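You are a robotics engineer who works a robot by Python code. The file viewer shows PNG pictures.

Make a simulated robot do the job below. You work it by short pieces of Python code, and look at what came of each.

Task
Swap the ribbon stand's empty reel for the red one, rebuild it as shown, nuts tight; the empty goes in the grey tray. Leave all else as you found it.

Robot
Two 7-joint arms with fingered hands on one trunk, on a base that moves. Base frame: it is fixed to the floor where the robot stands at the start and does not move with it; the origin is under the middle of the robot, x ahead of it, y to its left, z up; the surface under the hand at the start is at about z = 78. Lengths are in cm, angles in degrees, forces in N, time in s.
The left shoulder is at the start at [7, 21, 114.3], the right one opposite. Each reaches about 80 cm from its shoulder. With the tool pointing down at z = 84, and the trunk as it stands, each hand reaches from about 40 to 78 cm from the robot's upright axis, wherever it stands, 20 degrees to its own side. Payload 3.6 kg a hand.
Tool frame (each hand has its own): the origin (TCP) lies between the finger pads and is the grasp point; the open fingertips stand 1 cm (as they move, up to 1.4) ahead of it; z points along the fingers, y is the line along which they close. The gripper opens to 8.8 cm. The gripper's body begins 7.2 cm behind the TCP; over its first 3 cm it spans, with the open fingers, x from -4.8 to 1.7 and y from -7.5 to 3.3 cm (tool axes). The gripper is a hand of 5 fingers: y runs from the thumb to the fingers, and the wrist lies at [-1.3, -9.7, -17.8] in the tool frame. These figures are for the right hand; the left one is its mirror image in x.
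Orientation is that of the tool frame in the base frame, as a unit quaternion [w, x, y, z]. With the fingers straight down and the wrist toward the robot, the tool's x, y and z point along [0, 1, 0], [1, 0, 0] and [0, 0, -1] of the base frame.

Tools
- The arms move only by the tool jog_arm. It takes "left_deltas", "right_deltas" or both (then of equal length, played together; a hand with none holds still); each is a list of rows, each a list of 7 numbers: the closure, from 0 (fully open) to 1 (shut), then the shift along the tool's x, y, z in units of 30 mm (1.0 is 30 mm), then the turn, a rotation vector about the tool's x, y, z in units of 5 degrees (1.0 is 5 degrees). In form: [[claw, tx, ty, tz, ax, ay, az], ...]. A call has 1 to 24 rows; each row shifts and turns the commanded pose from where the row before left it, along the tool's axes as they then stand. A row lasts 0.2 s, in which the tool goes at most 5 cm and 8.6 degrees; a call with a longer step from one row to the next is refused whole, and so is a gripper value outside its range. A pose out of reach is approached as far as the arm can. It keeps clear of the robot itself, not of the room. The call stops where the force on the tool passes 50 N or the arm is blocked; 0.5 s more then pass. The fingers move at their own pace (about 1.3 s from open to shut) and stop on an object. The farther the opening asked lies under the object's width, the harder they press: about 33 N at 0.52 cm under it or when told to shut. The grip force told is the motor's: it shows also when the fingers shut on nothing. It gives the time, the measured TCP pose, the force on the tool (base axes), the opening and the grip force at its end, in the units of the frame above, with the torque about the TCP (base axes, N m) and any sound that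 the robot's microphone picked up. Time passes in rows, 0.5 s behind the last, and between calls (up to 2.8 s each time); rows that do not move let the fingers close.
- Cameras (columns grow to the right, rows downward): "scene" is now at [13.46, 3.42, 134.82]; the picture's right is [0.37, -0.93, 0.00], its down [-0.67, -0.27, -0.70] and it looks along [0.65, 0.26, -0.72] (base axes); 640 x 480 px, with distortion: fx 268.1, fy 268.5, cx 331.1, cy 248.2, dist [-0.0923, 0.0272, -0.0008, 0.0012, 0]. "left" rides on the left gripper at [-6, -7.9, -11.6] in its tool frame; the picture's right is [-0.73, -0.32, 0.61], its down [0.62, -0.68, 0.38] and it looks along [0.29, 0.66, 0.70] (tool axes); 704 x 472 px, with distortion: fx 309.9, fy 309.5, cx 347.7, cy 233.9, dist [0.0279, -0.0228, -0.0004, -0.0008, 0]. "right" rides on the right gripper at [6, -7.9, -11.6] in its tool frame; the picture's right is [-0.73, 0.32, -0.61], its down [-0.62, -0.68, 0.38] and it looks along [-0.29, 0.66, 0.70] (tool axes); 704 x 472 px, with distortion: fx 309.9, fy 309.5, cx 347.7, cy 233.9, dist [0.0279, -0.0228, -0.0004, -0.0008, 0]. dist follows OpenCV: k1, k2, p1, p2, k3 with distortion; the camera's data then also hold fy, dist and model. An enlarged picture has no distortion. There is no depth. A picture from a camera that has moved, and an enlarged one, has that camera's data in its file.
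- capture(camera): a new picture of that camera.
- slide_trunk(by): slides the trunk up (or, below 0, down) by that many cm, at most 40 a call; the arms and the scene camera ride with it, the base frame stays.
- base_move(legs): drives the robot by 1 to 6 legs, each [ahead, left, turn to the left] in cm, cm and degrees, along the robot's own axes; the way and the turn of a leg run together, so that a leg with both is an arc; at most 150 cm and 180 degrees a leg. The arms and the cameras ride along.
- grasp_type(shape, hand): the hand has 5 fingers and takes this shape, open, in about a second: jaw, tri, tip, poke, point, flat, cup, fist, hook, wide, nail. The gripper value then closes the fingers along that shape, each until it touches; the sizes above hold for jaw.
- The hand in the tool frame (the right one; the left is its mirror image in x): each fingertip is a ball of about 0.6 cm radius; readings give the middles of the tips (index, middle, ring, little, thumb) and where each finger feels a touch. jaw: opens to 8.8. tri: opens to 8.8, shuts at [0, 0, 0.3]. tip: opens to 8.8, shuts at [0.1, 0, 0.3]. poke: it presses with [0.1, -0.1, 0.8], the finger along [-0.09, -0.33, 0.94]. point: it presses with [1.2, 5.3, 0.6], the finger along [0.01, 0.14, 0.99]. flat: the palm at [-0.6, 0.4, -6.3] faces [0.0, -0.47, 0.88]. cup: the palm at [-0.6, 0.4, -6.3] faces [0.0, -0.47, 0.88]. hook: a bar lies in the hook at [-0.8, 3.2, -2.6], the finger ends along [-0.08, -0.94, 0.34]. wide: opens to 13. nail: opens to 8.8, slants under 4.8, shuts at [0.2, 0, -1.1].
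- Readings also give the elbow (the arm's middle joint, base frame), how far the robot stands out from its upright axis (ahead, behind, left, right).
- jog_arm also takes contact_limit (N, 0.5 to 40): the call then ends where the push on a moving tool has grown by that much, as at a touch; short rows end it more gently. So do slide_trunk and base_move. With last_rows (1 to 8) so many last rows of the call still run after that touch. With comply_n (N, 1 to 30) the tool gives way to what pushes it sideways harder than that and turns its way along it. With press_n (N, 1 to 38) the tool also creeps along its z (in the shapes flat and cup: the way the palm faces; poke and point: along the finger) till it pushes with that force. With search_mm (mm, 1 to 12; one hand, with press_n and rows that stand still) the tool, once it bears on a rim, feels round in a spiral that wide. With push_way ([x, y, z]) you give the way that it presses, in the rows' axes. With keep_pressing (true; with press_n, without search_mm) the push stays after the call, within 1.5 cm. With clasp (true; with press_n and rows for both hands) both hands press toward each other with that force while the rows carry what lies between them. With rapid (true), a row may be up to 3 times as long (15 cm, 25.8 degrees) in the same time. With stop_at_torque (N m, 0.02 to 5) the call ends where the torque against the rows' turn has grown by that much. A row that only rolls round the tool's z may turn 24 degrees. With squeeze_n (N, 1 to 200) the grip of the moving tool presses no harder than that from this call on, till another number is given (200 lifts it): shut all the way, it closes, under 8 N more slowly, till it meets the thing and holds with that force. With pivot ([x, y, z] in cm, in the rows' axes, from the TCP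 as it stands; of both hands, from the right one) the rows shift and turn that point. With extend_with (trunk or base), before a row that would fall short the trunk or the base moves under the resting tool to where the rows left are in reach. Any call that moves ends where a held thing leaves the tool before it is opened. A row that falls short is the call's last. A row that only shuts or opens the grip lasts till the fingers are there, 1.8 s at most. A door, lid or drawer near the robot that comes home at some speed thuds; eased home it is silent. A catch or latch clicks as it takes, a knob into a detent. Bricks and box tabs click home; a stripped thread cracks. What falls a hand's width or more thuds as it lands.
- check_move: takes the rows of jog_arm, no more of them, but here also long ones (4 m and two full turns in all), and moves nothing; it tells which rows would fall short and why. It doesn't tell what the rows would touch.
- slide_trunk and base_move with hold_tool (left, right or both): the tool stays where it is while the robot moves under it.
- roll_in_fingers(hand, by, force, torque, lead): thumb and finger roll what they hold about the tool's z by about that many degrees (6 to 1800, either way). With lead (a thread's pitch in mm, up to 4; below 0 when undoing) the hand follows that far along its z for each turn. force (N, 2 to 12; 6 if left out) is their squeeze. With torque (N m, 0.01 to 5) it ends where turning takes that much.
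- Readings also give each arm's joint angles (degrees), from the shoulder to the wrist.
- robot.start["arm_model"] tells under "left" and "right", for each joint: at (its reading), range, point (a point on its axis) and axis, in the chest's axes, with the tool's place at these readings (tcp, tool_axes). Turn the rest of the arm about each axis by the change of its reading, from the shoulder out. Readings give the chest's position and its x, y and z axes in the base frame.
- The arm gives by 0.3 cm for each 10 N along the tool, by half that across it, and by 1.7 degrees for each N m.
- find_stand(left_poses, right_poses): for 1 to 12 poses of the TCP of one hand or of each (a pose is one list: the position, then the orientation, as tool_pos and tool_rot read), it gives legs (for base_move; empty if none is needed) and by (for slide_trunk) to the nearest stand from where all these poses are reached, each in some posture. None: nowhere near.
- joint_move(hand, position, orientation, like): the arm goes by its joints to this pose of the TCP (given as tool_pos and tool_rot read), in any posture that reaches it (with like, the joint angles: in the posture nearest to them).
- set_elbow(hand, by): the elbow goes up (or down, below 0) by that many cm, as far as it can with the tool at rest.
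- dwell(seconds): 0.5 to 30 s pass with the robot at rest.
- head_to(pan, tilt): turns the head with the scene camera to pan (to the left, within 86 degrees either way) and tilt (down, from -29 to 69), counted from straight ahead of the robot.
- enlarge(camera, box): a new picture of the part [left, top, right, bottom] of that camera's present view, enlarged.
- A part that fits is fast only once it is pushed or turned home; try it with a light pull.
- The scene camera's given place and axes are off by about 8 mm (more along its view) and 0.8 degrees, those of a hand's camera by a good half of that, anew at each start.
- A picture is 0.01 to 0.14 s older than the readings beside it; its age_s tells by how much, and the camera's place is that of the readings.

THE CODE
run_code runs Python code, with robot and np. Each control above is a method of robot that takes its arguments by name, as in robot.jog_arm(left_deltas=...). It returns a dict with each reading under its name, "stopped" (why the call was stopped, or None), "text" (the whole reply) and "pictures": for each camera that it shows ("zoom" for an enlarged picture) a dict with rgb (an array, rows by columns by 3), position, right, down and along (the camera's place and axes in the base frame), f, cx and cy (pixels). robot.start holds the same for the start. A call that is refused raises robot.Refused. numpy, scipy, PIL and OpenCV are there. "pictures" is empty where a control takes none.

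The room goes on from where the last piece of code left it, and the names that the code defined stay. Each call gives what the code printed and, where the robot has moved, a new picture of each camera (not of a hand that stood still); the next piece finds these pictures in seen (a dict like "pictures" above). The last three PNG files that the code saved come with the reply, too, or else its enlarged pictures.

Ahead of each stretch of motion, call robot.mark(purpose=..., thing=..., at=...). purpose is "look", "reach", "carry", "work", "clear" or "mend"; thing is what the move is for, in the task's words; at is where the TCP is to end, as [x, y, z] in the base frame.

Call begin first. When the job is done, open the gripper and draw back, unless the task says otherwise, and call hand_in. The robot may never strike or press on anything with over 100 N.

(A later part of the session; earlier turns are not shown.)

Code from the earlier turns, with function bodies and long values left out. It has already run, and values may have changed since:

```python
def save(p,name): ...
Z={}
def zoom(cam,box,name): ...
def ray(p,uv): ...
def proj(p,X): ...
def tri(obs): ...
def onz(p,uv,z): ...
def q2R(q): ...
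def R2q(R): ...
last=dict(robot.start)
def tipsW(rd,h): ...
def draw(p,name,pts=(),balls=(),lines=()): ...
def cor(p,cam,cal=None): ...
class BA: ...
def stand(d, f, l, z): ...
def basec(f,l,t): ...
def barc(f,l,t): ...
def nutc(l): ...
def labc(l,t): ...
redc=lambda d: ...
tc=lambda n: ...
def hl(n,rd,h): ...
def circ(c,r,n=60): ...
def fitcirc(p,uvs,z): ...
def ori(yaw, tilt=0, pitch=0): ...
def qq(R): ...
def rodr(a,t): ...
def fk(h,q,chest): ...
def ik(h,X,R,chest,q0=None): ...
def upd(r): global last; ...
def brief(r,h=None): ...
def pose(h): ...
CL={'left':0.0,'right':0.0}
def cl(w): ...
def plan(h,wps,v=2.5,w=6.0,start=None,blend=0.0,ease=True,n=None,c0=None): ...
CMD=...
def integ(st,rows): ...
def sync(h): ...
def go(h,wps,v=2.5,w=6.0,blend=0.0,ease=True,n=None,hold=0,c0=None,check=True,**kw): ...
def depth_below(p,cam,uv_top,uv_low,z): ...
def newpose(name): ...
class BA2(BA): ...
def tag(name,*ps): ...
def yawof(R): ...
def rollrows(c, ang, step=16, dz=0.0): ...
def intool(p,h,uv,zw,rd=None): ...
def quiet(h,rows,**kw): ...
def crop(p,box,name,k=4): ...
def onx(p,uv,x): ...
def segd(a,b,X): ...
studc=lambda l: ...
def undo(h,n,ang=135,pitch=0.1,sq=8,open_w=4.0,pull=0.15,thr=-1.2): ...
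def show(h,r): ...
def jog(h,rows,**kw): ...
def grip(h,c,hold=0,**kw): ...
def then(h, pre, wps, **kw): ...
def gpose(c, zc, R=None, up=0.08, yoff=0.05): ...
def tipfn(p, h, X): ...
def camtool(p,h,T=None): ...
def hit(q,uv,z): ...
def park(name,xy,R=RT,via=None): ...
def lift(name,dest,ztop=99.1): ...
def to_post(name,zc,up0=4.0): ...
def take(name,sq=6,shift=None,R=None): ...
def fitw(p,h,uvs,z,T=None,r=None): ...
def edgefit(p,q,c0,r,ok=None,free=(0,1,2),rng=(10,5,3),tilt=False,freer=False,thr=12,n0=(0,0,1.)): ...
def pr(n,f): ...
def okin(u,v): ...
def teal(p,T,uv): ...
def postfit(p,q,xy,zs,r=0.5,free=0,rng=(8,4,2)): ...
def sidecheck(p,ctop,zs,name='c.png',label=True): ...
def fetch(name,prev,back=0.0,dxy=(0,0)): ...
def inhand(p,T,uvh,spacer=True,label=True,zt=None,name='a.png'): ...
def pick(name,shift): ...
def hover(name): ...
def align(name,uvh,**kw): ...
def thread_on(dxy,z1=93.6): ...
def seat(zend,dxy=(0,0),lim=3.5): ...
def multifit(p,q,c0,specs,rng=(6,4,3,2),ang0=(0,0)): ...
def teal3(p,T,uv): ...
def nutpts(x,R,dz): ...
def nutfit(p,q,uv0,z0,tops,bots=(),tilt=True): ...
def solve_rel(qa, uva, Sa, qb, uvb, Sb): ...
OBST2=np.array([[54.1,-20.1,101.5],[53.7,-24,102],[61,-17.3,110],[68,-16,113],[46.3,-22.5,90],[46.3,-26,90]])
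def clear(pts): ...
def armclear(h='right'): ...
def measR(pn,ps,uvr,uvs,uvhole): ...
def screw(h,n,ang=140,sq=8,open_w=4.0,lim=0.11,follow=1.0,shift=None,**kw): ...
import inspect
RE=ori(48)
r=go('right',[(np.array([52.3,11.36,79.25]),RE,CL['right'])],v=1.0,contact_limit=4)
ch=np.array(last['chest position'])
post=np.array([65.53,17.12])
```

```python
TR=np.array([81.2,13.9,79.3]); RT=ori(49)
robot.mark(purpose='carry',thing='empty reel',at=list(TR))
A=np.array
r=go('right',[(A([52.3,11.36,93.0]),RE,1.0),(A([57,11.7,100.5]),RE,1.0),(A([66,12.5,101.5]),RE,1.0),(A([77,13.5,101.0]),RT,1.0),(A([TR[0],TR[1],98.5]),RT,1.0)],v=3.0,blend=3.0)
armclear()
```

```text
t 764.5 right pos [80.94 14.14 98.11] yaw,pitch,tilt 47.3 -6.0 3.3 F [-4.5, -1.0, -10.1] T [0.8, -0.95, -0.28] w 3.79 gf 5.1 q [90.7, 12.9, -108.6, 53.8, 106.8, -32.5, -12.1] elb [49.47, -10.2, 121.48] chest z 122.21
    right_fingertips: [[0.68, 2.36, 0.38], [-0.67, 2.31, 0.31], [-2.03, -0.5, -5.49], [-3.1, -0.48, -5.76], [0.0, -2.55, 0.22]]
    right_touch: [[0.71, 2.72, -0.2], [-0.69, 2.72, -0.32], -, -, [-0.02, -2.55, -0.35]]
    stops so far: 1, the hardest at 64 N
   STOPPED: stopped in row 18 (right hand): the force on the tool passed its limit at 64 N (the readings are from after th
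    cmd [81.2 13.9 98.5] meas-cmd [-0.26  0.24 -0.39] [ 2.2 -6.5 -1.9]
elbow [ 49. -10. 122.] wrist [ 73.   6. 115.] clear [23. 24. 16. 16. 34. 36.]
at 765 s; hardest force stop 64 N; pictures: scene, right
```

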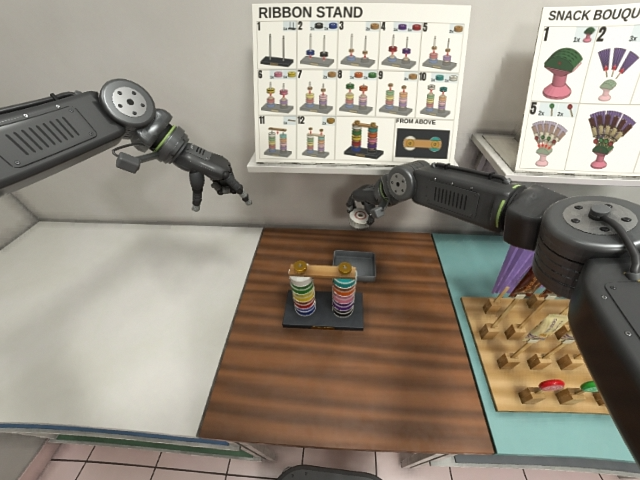

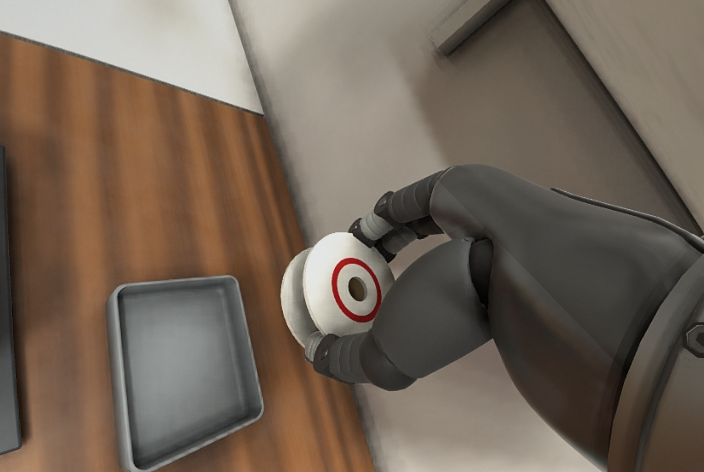

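```python
print(r['text'])
print(r['stopped'])
zoom('scene',[230,110,490,305],'sh')
zoom('scene',[330,140,450,230],'sh2')
p=robot.capture(camera='left')['pictures']['left']; save(p,'l.png'); Z['l']=p
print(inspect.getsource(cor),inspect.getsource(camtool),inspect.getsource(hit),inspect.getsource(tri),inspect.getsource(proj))
```

```text
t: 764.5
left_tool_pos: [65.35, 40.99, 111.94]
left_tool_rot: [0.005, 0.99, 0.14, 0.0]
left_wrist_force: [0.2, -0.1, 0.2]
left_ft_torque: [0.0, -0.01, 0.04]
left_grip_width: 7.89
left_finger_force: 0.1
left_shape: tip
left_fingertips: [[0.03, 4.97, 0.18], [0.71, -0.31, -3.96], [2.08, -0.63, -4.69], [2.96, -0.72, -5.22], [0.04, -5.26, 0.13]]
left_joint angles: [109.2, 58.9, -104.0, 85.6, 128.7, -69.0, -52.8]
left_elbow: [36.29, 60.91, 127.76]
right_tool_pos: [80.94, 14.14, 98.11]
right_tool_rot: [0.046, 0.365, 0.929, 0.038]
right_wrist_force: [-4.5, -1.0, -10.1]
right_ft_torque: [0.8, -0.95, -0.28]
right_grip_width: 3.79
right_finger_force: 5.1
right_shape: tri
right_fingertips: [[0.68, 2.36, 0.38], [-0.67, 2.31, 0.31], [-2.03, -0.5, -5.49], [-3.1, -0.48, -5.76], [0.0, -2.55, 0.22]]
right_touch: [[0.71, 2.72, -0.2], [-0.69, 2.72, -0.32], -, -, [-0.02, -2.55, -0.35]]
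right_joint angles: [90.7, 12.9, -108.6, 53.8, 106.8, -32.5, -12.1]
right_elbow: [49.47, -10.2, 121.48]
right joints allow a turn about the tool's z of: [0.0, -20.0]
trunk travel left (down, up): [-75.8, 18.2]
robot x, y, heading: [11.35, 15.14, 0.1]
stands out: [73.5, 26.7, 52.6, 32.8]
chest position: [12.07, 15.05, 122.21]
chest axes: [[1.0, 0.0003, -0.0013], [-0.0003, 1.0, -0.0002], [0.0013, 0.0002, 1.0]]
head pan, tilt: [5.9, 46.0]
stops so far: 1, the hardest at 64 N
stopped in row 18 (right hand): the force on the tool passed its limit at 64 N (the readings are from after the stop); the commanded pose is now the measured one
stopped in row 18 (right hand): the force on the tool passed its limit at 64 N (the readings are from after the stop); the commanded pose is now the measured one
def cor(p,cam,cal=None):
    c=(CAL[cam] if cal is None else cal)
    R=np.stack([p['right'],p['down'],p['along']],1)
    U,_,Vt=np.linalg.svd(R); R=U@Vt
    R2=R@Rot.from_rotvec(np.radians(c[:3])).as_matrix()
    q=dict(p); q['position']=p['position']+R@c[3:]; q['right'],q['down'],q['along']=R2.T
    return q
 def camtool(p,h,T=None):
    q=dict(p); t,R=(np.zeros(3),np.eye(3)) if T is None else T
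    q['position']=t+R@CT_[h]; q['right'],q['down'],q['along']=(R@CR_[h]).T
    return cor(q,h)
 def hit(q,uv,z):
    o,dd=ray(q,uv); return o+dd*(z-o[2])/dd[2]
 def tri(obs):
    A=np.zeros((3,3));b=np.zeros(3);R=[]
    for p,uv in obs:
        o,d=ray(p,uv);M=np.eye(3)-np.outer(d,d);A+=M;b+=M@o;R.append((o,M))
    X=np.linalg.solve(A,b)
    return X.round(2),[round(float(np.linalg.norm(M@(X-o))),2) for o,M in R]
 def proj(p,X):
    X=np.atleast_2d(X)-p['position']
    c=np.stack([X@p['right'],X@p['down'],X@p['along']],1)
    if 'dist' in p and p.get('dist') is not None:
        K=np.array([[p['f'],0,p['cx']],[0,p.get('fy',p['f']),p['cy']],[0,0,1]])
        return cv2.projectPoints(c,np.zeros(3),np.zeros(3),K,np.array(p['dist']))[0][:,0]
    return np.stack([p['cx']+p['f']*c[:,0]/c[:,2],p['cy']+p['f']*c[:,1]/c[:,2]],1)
at 767 s; pictures: sh.png, sh2.png, l.png
```

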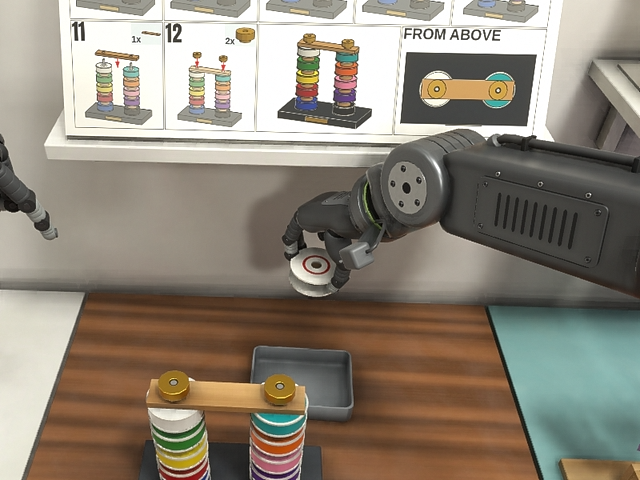

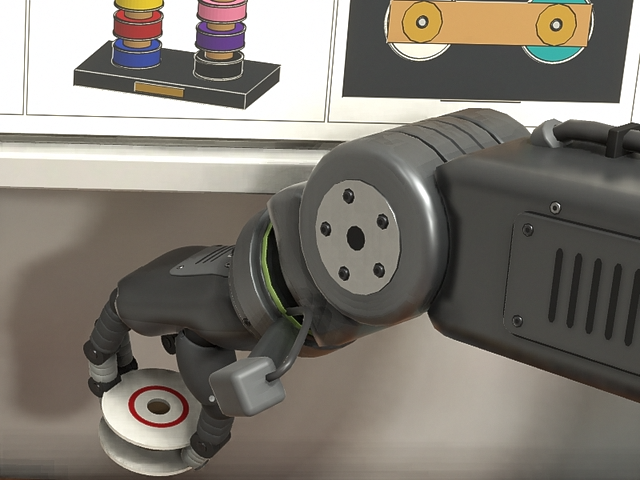

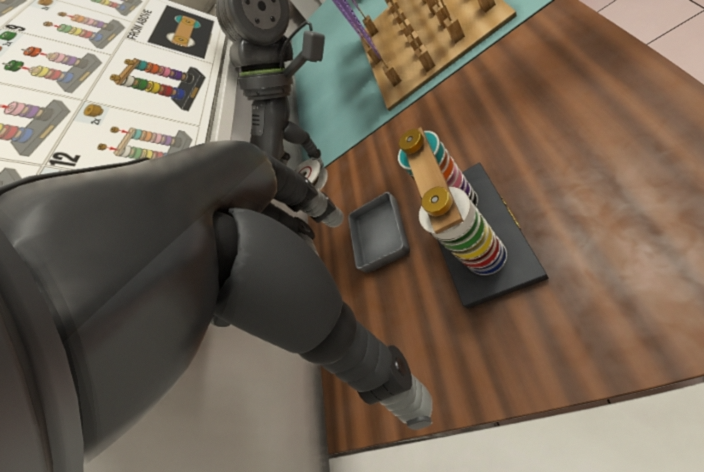

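```python
zoom('left',[170,0,350,180],'lsh')
zoom('right',[400,0,704,230],'rsh')
zoom('scene',[230,140,330,215],'sh3')
```

```text
at 770 s; pictures: lsh.png, rsh.png, sh3.png
```

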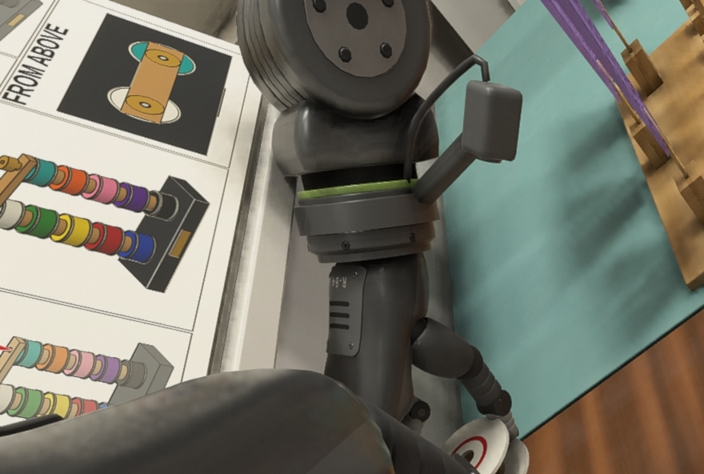

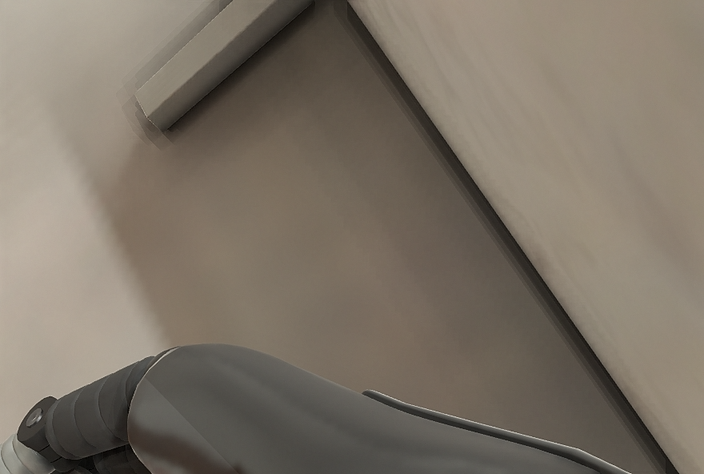

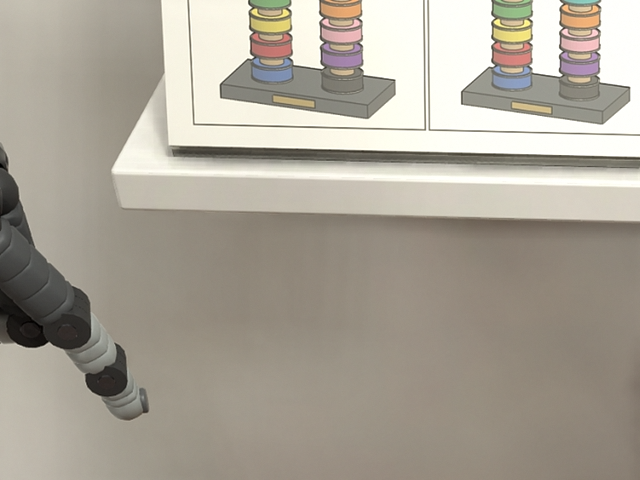

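```python
S=cor(Z['sh3'],'scene'); Lq=cor(Z['lsh'],'left'); Rq=cor(Z['rsh'],'right'); S1=cor(Z['sh'],'scene')
def xz(obs):
    # a line along y: intersect rays in the x-z plane
    M=[];b=[]
    for q,uv in obs:
        o,d=ray(q,uv); n=np.array([d[2],-d[0]]); n/=np.linalg.norm(n); M.append(n); b.append(n@o[[0,2]])
    return np.linalg.lstsq(np.array(M),np.array(b),rcond=None)[0].round(1)
for q,uvs in ((S,[(300,178),(300,213)]),(Lq,[(240,368),(276,366),(268,105),(287,230)])):
    for uv in uvs:
        o,d=ray(q,uv); print(uv,o.round(1),d.round(3),[ (x,round(o[2]+d[2]/d[0]*(x-o[0]),1)) for x in (76,78,80,82)])
print('top',xz([(S,(300,178)),(Lq,(240,368))]),'bottom',xz([(S,(300,213)),(Lq,(276,366))]))
for uv in [(347,0),(680,474),(135,95),(165,130),(235,0),(312,3)]:
    o,d=ray(Rq,uv); print(uv,o.round(1),d.round(3),[ (o+d*(x-o[0])/d[0]).round(1) for x in (93,96)])
Sf=cor(robot.capture(camera='scene')['pictures']['scene'],'scene')
print('wall foot',hit(S1,(300,299),78))
for uv in [(45,145),(555,146),(48,159)]:
    o,d=ray(S1,uv); print(uv,[ (o+d*(x-o[0])/d[0]).round(1) for x in (78,80)])
print(fk('right',last['right_joint angles'],np.array(last['chest position']))[2].round(1))
```

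```text
(300, 178) [ 27.   16.2 141.9] [ 0.836  0.285 -0.468] [(76, np.float64(114.4)), (78, np.float64(113.3)), (80, np.float64(112.1)), (82, np.float64(111.0))]
(300, 213) [ 27.   16.2 141.9] [ 0.827  0.285 -0.485] [(76, np.float64(113.1)), (78, np.float64(111.9)), (80, np.float64(110.7)), (82, np.float64(109.6))]
(240, 368) [ 58.5  46.9 122.8] [ 0.596 -0.751 -0.284] [(76, np.float64(114.5)), (78, np.float64(113.5)), (80, np.float64(112.6)), (82, np.float64(111.6))]
(276, 366) [ 58.5  46.9 122.8] [ 0.572 -0.759 -0.311] [(76, np.float64(113.3)), (78, np.float64(112.2)), (80, np.float64(111.1)), (82, np.float64(110.0))]
(268, 105) [ 58.5  46.9 122.8] [ 0.415 -0.893 -0.174] [(76, np.float64(115.5)), (78, np.float64(114.7)), (80, np.float64(113.8)), (82, np.float64(113.0))]
(287, 230) [ 58.5  46.9 122.8] [ 0.48  -0.841 -0.249] [(76, np.float64(113.7)), (78, np.float64(112.7)), (80, np.float64(111.7)), (82, np.float64(110.6))]
top [ 75.  114.9] bottom [ 71.2 115.9]
(347, 0) [ 70.1  12.4 108.5] [0.793 0.599 0.109] [array([ 93. ,  29.7, 111.7]), array([ 96. ,  32. , 112.1])]
(680, 474) [ 70.1  12.4 108.5] [ 0.991 -0.006  0.131] [array([ 93. ,  12.3, 111.5]), array([ 96. ,  12.2, 111.9])]
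(135, 95) [ 70.1  12.4 108.5] [ 0.738  0.663 -0.121] [array([ 93. ,  33. , 104.8]), array([ 96. ,  35.7, 104.3])]
(165, 130) [ 70.1  12.4 108.5] [ 0.778  0.618 -0.114] [array([ 93. ,  30.6, 105.1]), array([ 96. ,  33. , 104.7])]
(235, 0) [ 70.1  12.4 108.5] [0.743 0.669 0.022] [array([ 93. ,  33. , 109.2]), array([ 96. ,  35.7, 109.3])]
(312, 3) [ 70.1  12.4 108.5] [0.781 0.619 0.082] [array([ 93. ,  30.6, 110.9]), array([ 96. ,  32.9, 111.2])]
wall foot [99.0035246 15.730005  78.       ]
(45, 145) [array([ 78. ,  40.2, 113.1]), array([ 80. ,  41.1, 112. ])]
(555, 146) [array([ 78. ,  -4.3, 115.6]), array([ 80. ,  -5.1, 114.6])]
(48, 159) [array([ 78. ,  40.2, 111.7]), array([ 80. ,  41.2, 110.5])]
[[ 18.8   0.7 122.2]
 [ 18.8  -6.1 122.2]
 [ 27.8  -8.2 122.3]
 [ 49.4 -10.3 121.7]
 [ 58.3  -6.7 120. ]
 [ 73.1   5.5 115.1]
 [ 75.9   8.1 111.1]]
at 772 s; pictures: none, as the robot has not moved
```

```python
sync('right'); P0,Rn=CMD['right']
def dshelf(p):
    lo=A([77.7,-6,111.8]); hi=A([99,41,160.]); return np.linalg.norm(np.maximum(0,np.maximum(lo-p,p-hi)))
def dstand(p):
    d=[]
    for c in ([65.53,17.12],[64.9,27.11]):
        d.append(np.hypot(max(0,np.linalg.norm(p[:2]-c)-2.4),max(0,p[2]-96.9)))
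    return min(d)
def rep(X,R,cz):
    c=np.array(last['chest position']).copy(); c[2]=cz
    q,err,mar,pts=ik('right',A(X,float),R,c); cam=A(X)+R@A([6,-7.9,-11.6])
    print(np.round(X,1),cz,'err %.1f mar %.0f'%(err,mar),'wrist',pts[5].round(1),'shelf w %.1f fl %.1f'%(dshelf(pts[5]),dshelf(pts[6])),'cam',cam.round(1),'stand %.1f'%dstand(cam),'pk',clear(pts).min())
rep(P0,Rn,122.2)
WP=[(A([77.2,13.4,97.3]),Rn),(A([77.2,13.0,93]),Rn),(A([77.4,13.0,89.5]),Rn),(A([81.2,13.9,87.0]),RT)]
for X,R in WP: rep(X,R,122.2)
for z,cz in ((83,118.2),(79.3,114.5),(79.3,113.5)): rep(A([81.2,13.9,z]),RT,cz)
```

```text
[80.9 14.1 98.1] 122.2 err 0.0 mar 30 wrist [ 73.3   5.5 114.8] shelf w 4.4 fl 1.9 cam [ 69.9  12.  108.5] stand 12.3 pk 14.0
[77.2 13.4 97.3] 122.2 err 0.0 mar 30 wrist [ 69.6   4.8 114. ] shelf w 8.1 fl 5.7 cam [ 66.2  11.3 107.6] stand 11.3 pk 12.0
[77.2 13.  93. ] 122.2 err 0.0 mar 34 wrist [ 69.6   4.4 109.7] shelf w 8.4 fl 8.1 cam [ 66.2  10.9 103.3] stand 7.5 pk 12.0
[77.4 13.  89.5] 122.2 err 0.0 mar 37 wrist [ 69.8   4.4 106.2] shelf w 9.7 fl 10.9 cam [66.4 10.9 99.8] stand 4.9 pk 13.0
[81.2 13.9 87. ] 122.2 err 0.7 mar 3 wrist [ 75.    5.8 104.7] shelf w 7.6 fl 11.5 cam [71.5 11.9 98.6] stand 5.8 pk 21.0
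[81.2 13.9 83. ] 118.2 err 0.7 mar 3 wrist [ 75.    5.8 100.7] shelf w 11.5 fl 15.5 cam [71.5 11.9 94.6] stand 5.5 pk 21.0
[81.2 13.9 79.3] 114.5 err 0.7 mar 3 wrist [75.   5.8 97. ] shelf w 15.1 fl 19.2 cam [71.5 11.9 90.9] stand 5.5 pk 22.0
[81.2 13.9 79.3] 113.5 err 0.3 mar 9 wrist [75.4  5.7 97.1] shelf w 14.9 fl 19.1 cam [71.5 11.9 90.9] stand 5.5 pk 21.0
at 772 s; pictures: none, as the robot has not moved
```

```python
rep(A([79.3,13.3,91.3]),Rn,122.2); rep(A([79.3,13.3,82.8]),Rn,113.7); rep(A([81,13.9,79.3]),ori(47),113.7)
robot.mark(purpose='mend',thing='empty reel',at=[79.3,13.3,91.3])
r=go('right',[(A([77.5,13.5,97.5]),Rn,1.0),(A([77.7,13.3,93.5]),Rn,1.0),(A([79.3,13.3,91.3]),Rn,1.0)],v=1.0,blend=1.0,contact_limit=20)
armclear()
```

```text
[79.3 13.3 91.3] 122.2 err 0.0 mar 35 wrist [ 71.7   4.7 108. ] shelf w 7.1 fl 8.5 cam [ 68.3  11.2 101.6] stand 6.3 pk 13.0
[79.3 13.3 82.8] 113.7 err 0.0 mar 35 wrist [71.7  4.7 99.5] shelf w 13.7 fl 16.6 cam [68.3 11.2 93.1] stand 4.1 pk 12.0
[81.  13.9 79.3] 113.7 err 0.0 mar 9 wrist [75.3  6.  97.1] shelf w 14.9 fl 19.1 cam [71.2 12.2 90.9] stand 5.1 pk 21.0
t 777.7 right pos [78.94 13.24 92.12] yaw,pitch,tilt 47.5 -4.9 3.1 F [-0.3, 1.1, -0.6] T [0.02, 0.0, 0.03] w 3.79 gf 5.0 q [86.6, 15.4, -112.1, 58.7, 101.7, -26.5, -8.0] elb [49.08, -11.36, 119.31] chest z 121.96
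    right_fingertips: [[0.68, 2.36, 0.38], [-0.67, 2.31, 0.31], [-2.1, -0.4, -5.38], [-3.1, -0.48, -5.76], [0.0, -2.55, 0.22]]
    right_touch: [[0.7, 2.58, -0.23], [-0.78, 2.59, -0.28], -, -, [0.01, -2.59, -0.37]]
    stops so far: 1, the hardest at 64 N
    cmd [79.3 13.3 91.3] meas-cmd [-0.36 -0.06  0.82] [-0.7  0.9  0.2]
    (resynced)
elbow [ 49. -12. 119.] wrist [ 71.   5. 109.] clear [20. 21. 13. 15. 31. 33.]
at 778 s; pictures: scene, right
```

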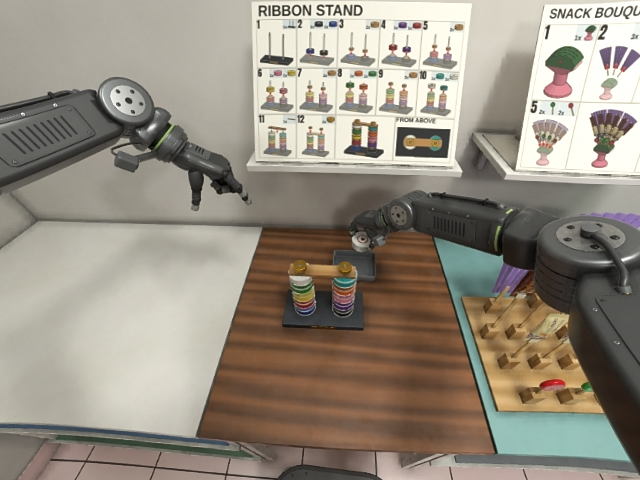

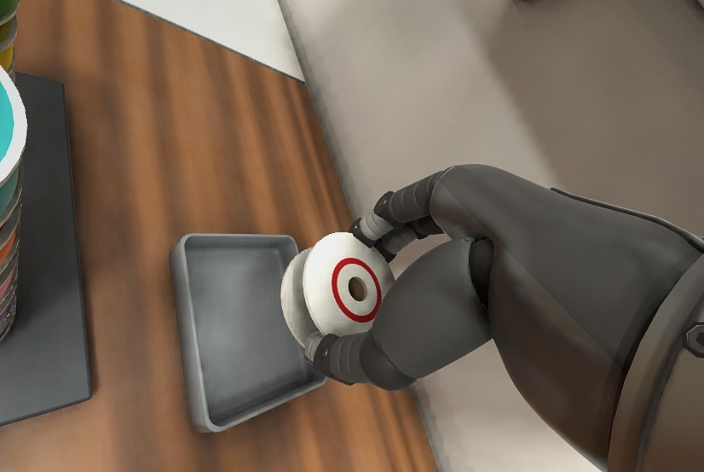

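```python
pts=fk('right',last['right_joint angles'],np.array(last['chest position']))[2]
for dz in (0,3,6,9): print(dz,clear(pts-A([0,0,dz])))
print(OBST2)
p=robot.capture(camera='right')['pictures']['right']; q=cor(p,'right')
for uv in [(184,236),(294,236),(212,430),(326,380)]: print(hit(q,uv,80.75).round(1))
for X,R,cz in ((A([80.8,13.9,79.3]),ori(46),113),(A([80.8,13.9,79.3]),ori(46),114.5),(A([80.8,13.9,79.3]),ori(48),113)): rep(X,R,cz)
zoom('left',[200,0,560,330],'l2')
```

```text
0 [20. 21. 13. 15. 31. 33.]
3 [17. 19. 12. 15. 28. 30.]
6 [15. 17. 12. 15. 26. 27.]
9 [13. 15. 12. 16. 23. 25.]
[[ 54.1 -20.1 101.5]
 [ 53.7 -24.  102. ]
 [ 61.  -17.3 110. ]
 [ 68.  -16.  113. ]
 [ 46.3 -22.5  90. ]
 [ 46.3 -26.   90. ]]
[76.3 20.9 80.8]
[85.9 21.3 80.8]
[76.6  8.5 80.8]
[85.8  8.6 80.8]
[80.8 13.9 79.3] 113 err 0.0 mar 23 wrist [75.   6.1 97.1] shelf w 15.0 fl 19.1 cam [71.  12.4 90.9] stand 4.8 pk 18.0
[80.8 13.9 79.3] 114.5 err 0.0 mar 20 wrist [75.   6.1 97.1] shelf w 15.0 fl 19.1 cam [71.  12.4 90.9] stand 4.8 pk 19.0
[80.8 13.9 79.3] 113 err 0.0 mar 22 wrist [75.3  5.9 97.1] shelf w 14.9 fl 19.1 cam [71.1 12.  90.9] stand 5.1 pk 18.0
at 780 s; pictures: l2.png
```

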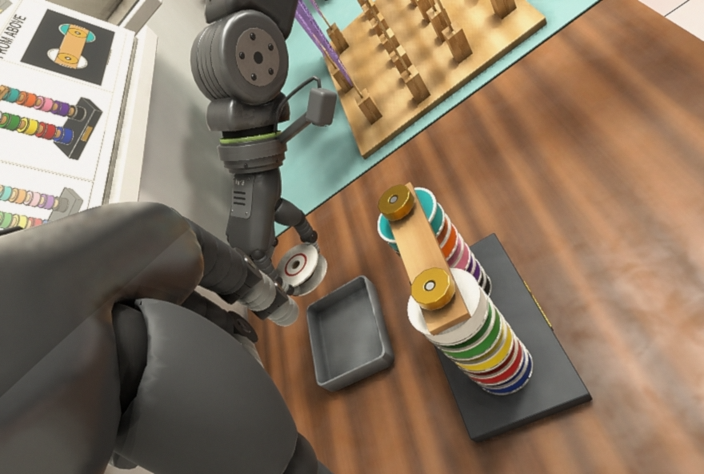

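```python
TR=A([80.9,14.0,79.3]); RT=ori(47)
robot.mark(purpose='carry',thing='empty reel',at=list(TR))
r=robot.slide_trunk(by=-7.8,contact_limit=5); show('right',r); sync('right')
if not r.get('stopped'):
    r=go('right',[(A([80.9,14.0,82.0]),RT,1.0),(TR,RT,1.0)],v=0.7,w=3,blend=0.6,contact_limit=2.5)
armclear()
```

```text
t 785.7 right pos [78.84 13.1  84.16] yaw,pitch,tilt 47.5 -4.9 3.1 F [-0.3, 0.4, 0.5] T [0.0, 0.0, 0.01] w 3.79 gf 5.1 q [86.4, 15.2, -112.7, 58.4, 102.3, -26.0, -8.4] elb [48.85, -11.46, 111.54] chest z 114.66
    right_fingertips: [[0.68, 2.36, 0.38], [-0.67, 2.31, 0.31], [-2.1, -0.4, -5.38], [-3.1, -0.48, -5.76], [0.0, -2.55, 0.22]]
    right_touch: [[0.77, 2.49, -0.22], [-0.77, 2.58, -0.32], -, -, [-0.08, -2.65, -0.43]]
    stops so far: 1, the hardest at 64 N
t 789.2 right pos [81.15 14.02 79.53] yaw,pitch,tilt 47.1 -0.1 -0.1 F [-0.3, 0.7, 0.2] T [-0.03, -0.01, 0.01] w 3.79 gf 5.0 q [74.0, -5.1, -97.1, 13.3, 116.8, -42.0, -42.0] elb [47.86, -0.29, 106.02] chest z 114.48
    right_fingertips: [[0.73, 2.49, 0.34], [-0.67, 2.31, 0.31], [-2.1, -0.4, -5.38], [-3.1, -0.48, -5.76], [0.0, -2.55, 0.22]]
    right_touch: [[0.81, 2.57, -0.25], [-0.66, 2.53, -0.06], -, -, [0.13, -2.59, -0.43]]
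    stops so far: 1, the hardest at 64 N
   STOPPED: stopped in row 10 (right hand): the force on the tool changed by as much as was asked; the commanded pose now 
    cmd [80.9  14.   79.52] meas-cmd [0.25 0.02 0.01] [0.1 0.1 0.1]
elbow [ 48.  -0. 106.] wrist [75.  6. 98.] clear [21. 25. 21. 23. 27. 30.]
at 789 s; pictures: scene, right, left
```

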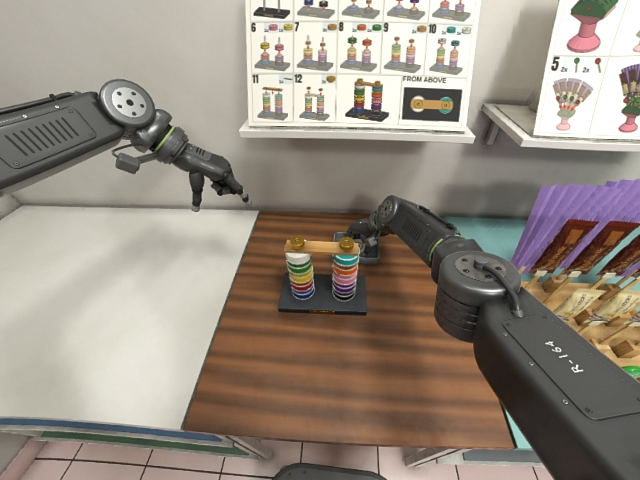

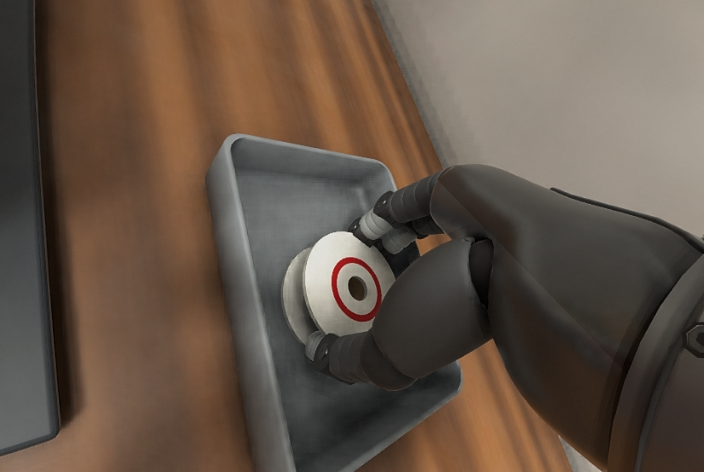

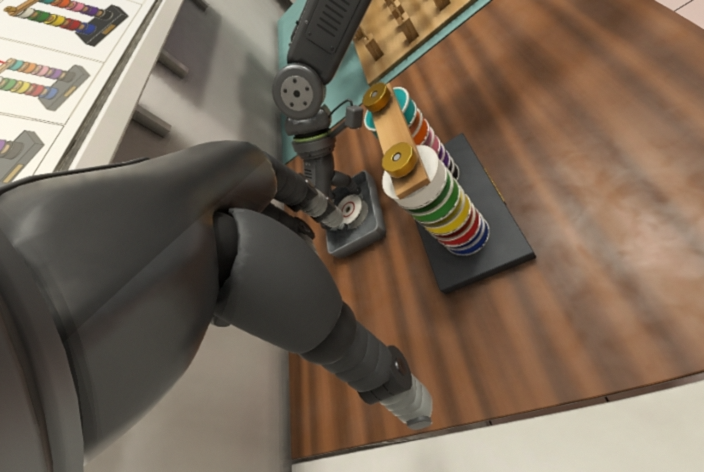

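```python
OUT=[(A([78.0,13.2,88.5]),Rn),(A([75,13.0,94]),Rn),(A([71,12.9,99.5]),Rn),(A([64,13,103]),Rn),(A([54,13.5,104]),Rn)]
for X,R in OUT: rep(X,R,121.5)
robot.mark(purpose='clear',thing='empty reel',at=[81.1,14.0,86.5])
r=jog('right',[[cl(5.2),0,0,0,0,0,0],[cl(6.3),0,0,0,0,0,0]])
if not r.get('stopped') and last['right_grip_width']>5.8:
    r=robot.slide_trunk(by=7,contact_limit=6); show('right',r); sync('right')
armclear()
```

```text
[78.  13.2 88.5] 121.5 err 0.0 mar 37 wrist [ 70.4   4.6 105.2] shelf w 9.8 fl 11.6 cam [67.  11.1 98.8] stand 4.3 pk 13.0
[75. 13. 94.] 121.5 err 0.0 mar 32 wrist [ 67.4   4.4 110.7] shelf w 10.4 fl 9.2 cam [ 64.   10.9 104.3] stand 8.5 pk 11.0
[71.  12.9 99.5] 121.5 err 0.0 mar 27 wrist [ 63.4   4.3 116.2] shelf w 14.3 fl 11.6 cam [ 60.   10.8 109.8] stand 14.3 pk 12.0
[ 64  13 103] 121.5 err 0.0 mar 23 wrist [ 56.4   4.4 119.7] shelf w 21.3 fl 18.6 cam [ 53.   10.9 113.3] stand 20.1 pk 15.0
[ 54.   13.5 104. ] 121.5 err 0.0 mar 11 wrist [ 46.4   4.9 120.7] shelf w 31.3 fl 28.6 cam [ 43.   11.4 114.3] stand 27.2 pk 20.0
t 791.6 right pos [81.14 14.01 79.53] yaw,pitch,tilt 47.1 -0.1 -0.1 F [0.5, -0.5, -0.1] T [-0.01, -0.03, 0.02] w 6.01 gf 0.0 q [74.0, -5.1, -97.1, 13.4, 116.8, -42.1, -41.9] elb [47.86, -0.29, 106.02] chest z 114.48
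    right_mean force: [0.06, 0.2, 0.23]
    right_fingertips: [[0.8, 3.69, 0.31], [-0.67, 3.61, 0.35], [-2.12, -0.53, -4.63], [-3.13, -0.66, -5.29], [-0.09, -3.76, 0.16]]
    stops so far: 1, the hardest at 64 N
    cmd [80.9  14.   79.52] meas-cmd [0.24 0.01 0.01] [0.1 0.1 0.1]
t 796.6 right pos [81.19 14.14 86.37] yaw,pitch,tilt 47.1 -0.0 -0.3 F [-0.3, -0.1, 0.0] T [0.0, -0.01, 0.01] w 6.01 gf 0.1 q [73.9, -5.4, -95.7, 12.6, 115.6, -42.5, -42.2] elb [47.72, -0.11, 112.99] chest z 121.4
    right_fingertips: [[0.8, 3.69, 0.31], [-0.67, 3.61, 0.35], [-2.12, -0.53, -4.63], [-3.13, -0.66, -5.29], [-0.09, -3.76, 0.16]]
    stops so far: 1, the hardest at 64 N
elbow [ 48.  -0. 113.] wrist [ 76.   6. 105.] clear [23. 26. 19. 20. 32. 34.]
at 797 s; pictures: scene, right, left
```

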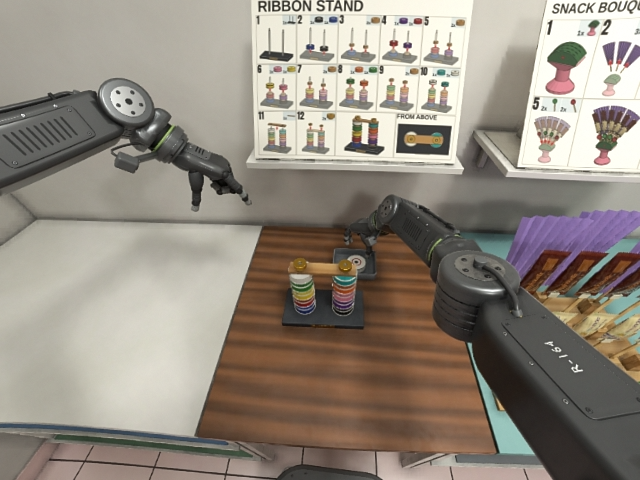

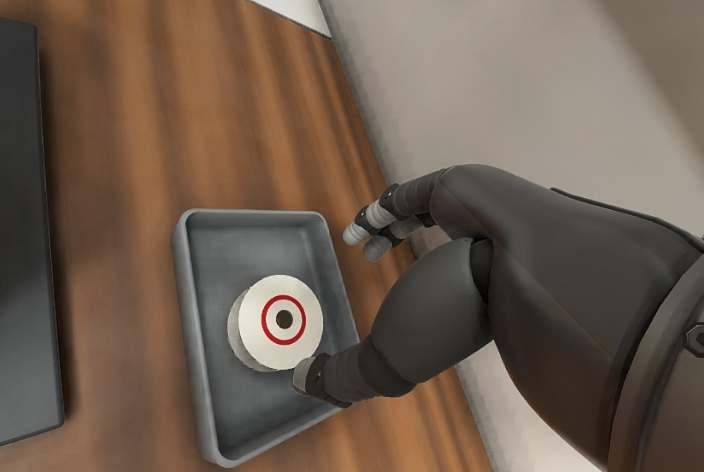

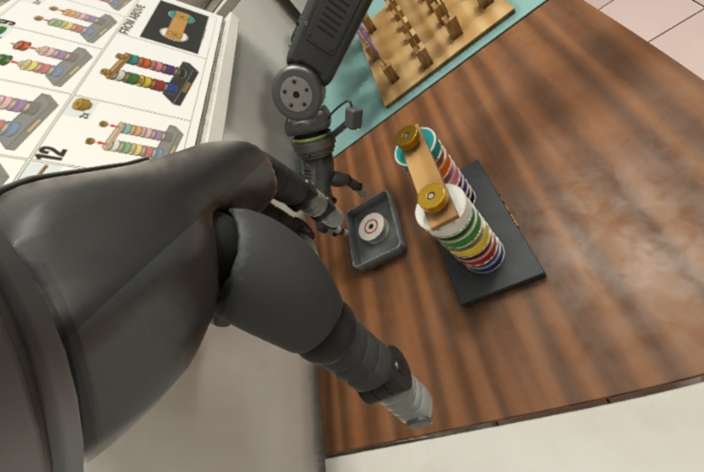

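```python
OUT=[(A([77.6,13.3,88.8]),Rn,0.15),(A([75.8,13.5,95]),Rn,0.0),(A([71.5,13.8,100]),Rn,0.0),(A([64,14,103]),Rn,0.0),(A([54,14,104]),Rn,0.0)]
for X,R,c in OUT: rep(X,R,121.4)
robot.mark(purpose='clear',thing='empty reel',at=[54,14,104])
r=go('right',OUT,v=1.9,w=4,blend=1.5)
armclear()
```

```text
[77.6 13.3 88.8] 121.4 err 0.0 mar 37 wrist [ 70.    4.7 105.5] shelf w 10.0 fl 11.4 cam [66.6 11.2 99.1] stand 4.3 pk 13.0
[75.8 13.5 95. ] 121.4 err 0.0 mar 31 wrist [ 68.2   4.9 111.7] shelf w 9.5 fl 7.9 cam [ 64.8  11.4 105.3] stand 9.1 pk 11.0
[ 71.5  13.8 100. ] 121.4 err 0.0 mar 27 wrist [ 63.9   5.2 116.7] shelf w 13.8 fl 11.1 cam [ 60.5  11.7 110.3] stand 14.4 pk 12.0
[ 64  14 103] 121.4 err 0.0 mar 22 wrist [ 56.4   5.4 119.7] shelf w 21.3 fl 18.6 cam [ 53.   11.9 113.3] stand 19.9 pk 15.0
[ 54  14 104] 121.4 err 0.0 mar 12 wrist [ 46.4   5.4 120.7] shelf w 31.3 fl 28.6 cam [ 43.   11.9 114.3] stand 27.1 pk 19.0
t 802.1 right pos [ 53.84  13.99 104.08] yaw,pitch,tilt 47.4 -6.0 3.6 F [0.3, -0.4, -0.4] T [-0.02, 0.0, 0.0] w 8.47 gf 0.1 q [112.6, 36.6, -114.5, 132.9, 52.6, -47.4, 66.8] elb [43.53, -22.08, 130.21] chest z 121.48
    right_fingertips: [[0.83, 4.93, 0.28], [-0.72, 4.9, 0.35], [-2.12, -0.53, -4.63], [-3.13, -0.66, -5.29], [-0.03, -5.03, 0.08]]
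    stops so far: 1, the hardest at 64 N
    cmd [ 54.  14. 104.] meas-cmd [-0.16 -0.01  0.08] [-0.2 -0.2  0.1]
elbow [ 44. -22. 130.] wrist [ 46.   5. 121.] clear [28. 29. 24. 28. 38. 40.]
at 802 s; pictures: scene, right
```

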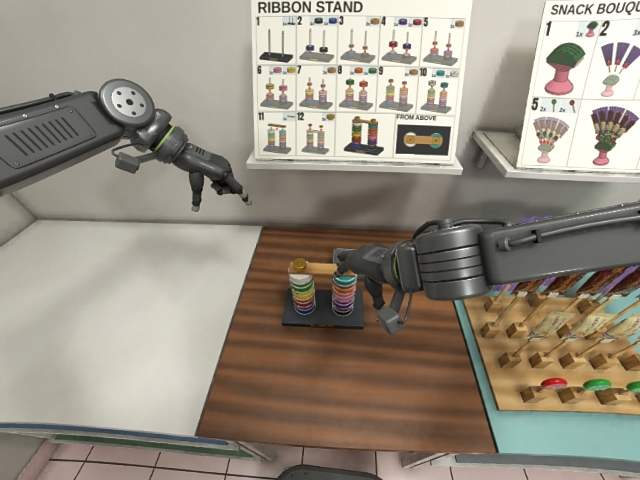

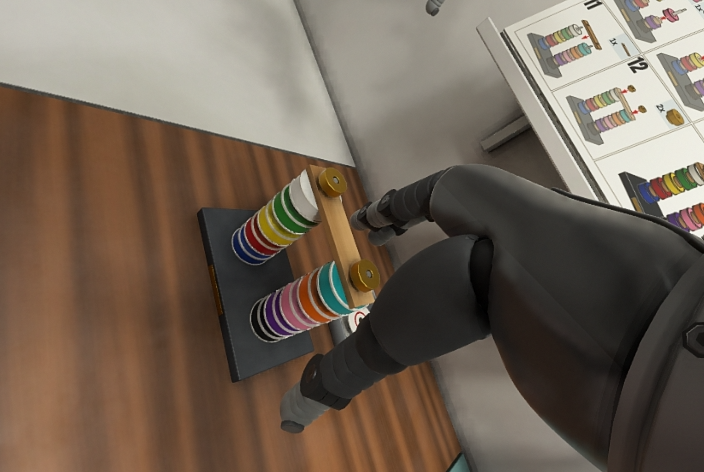

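```python
zoom('right',[185,140,425,390],'f1')
zoom('left',[330,110,560,310],'f2')
zoom('scene',[230,0,640,420],'f3')
print([k for k in robot.start.keys()])
```

```text
['stopped', 'text', 't', 'left_tool_pos', 'left_tool_rot', 'left_wrist_force', 'left_ft_torque', 'left_grip_width', 'left_finger_force', 'left_shape', 'left_fingertips', 'left_joint angles', 'left_elbow', 'right_tool_pos', 'right_tool_rot', 'right_wrist_force', 'right_ft_torque', 'right_grip_width', 'right_finger_force', 'right_shape', 'right_fingertips', 'right_joint angles', 'right_elbow', 'trunk travel left (down, up)', 'robot x, y, heading', 'stands out', 'chest position', 'chest axes', 'head pan, tilt', 'pictures', 'arm_model']
at 805 s; pictures: f1.png, f2.png, f3.png
```

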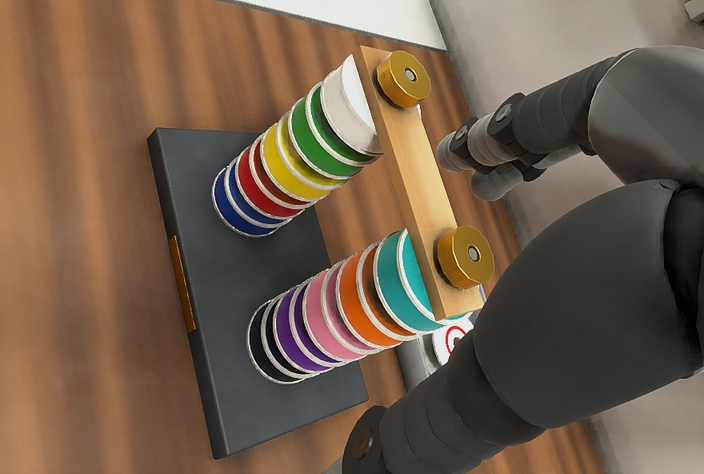

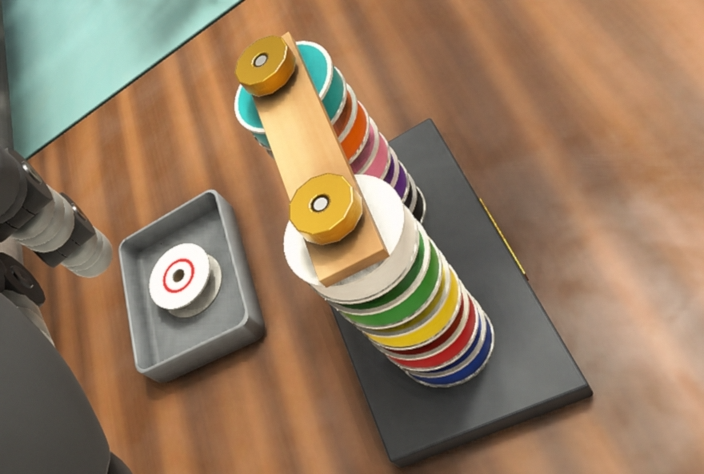

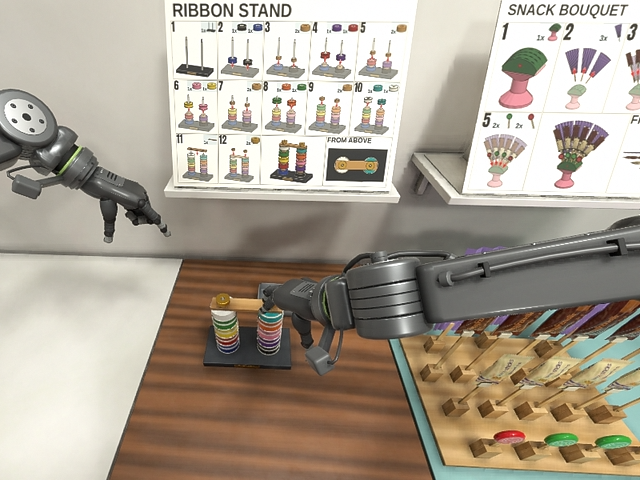

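Request:
hand_in()

```text
Handed in.
```

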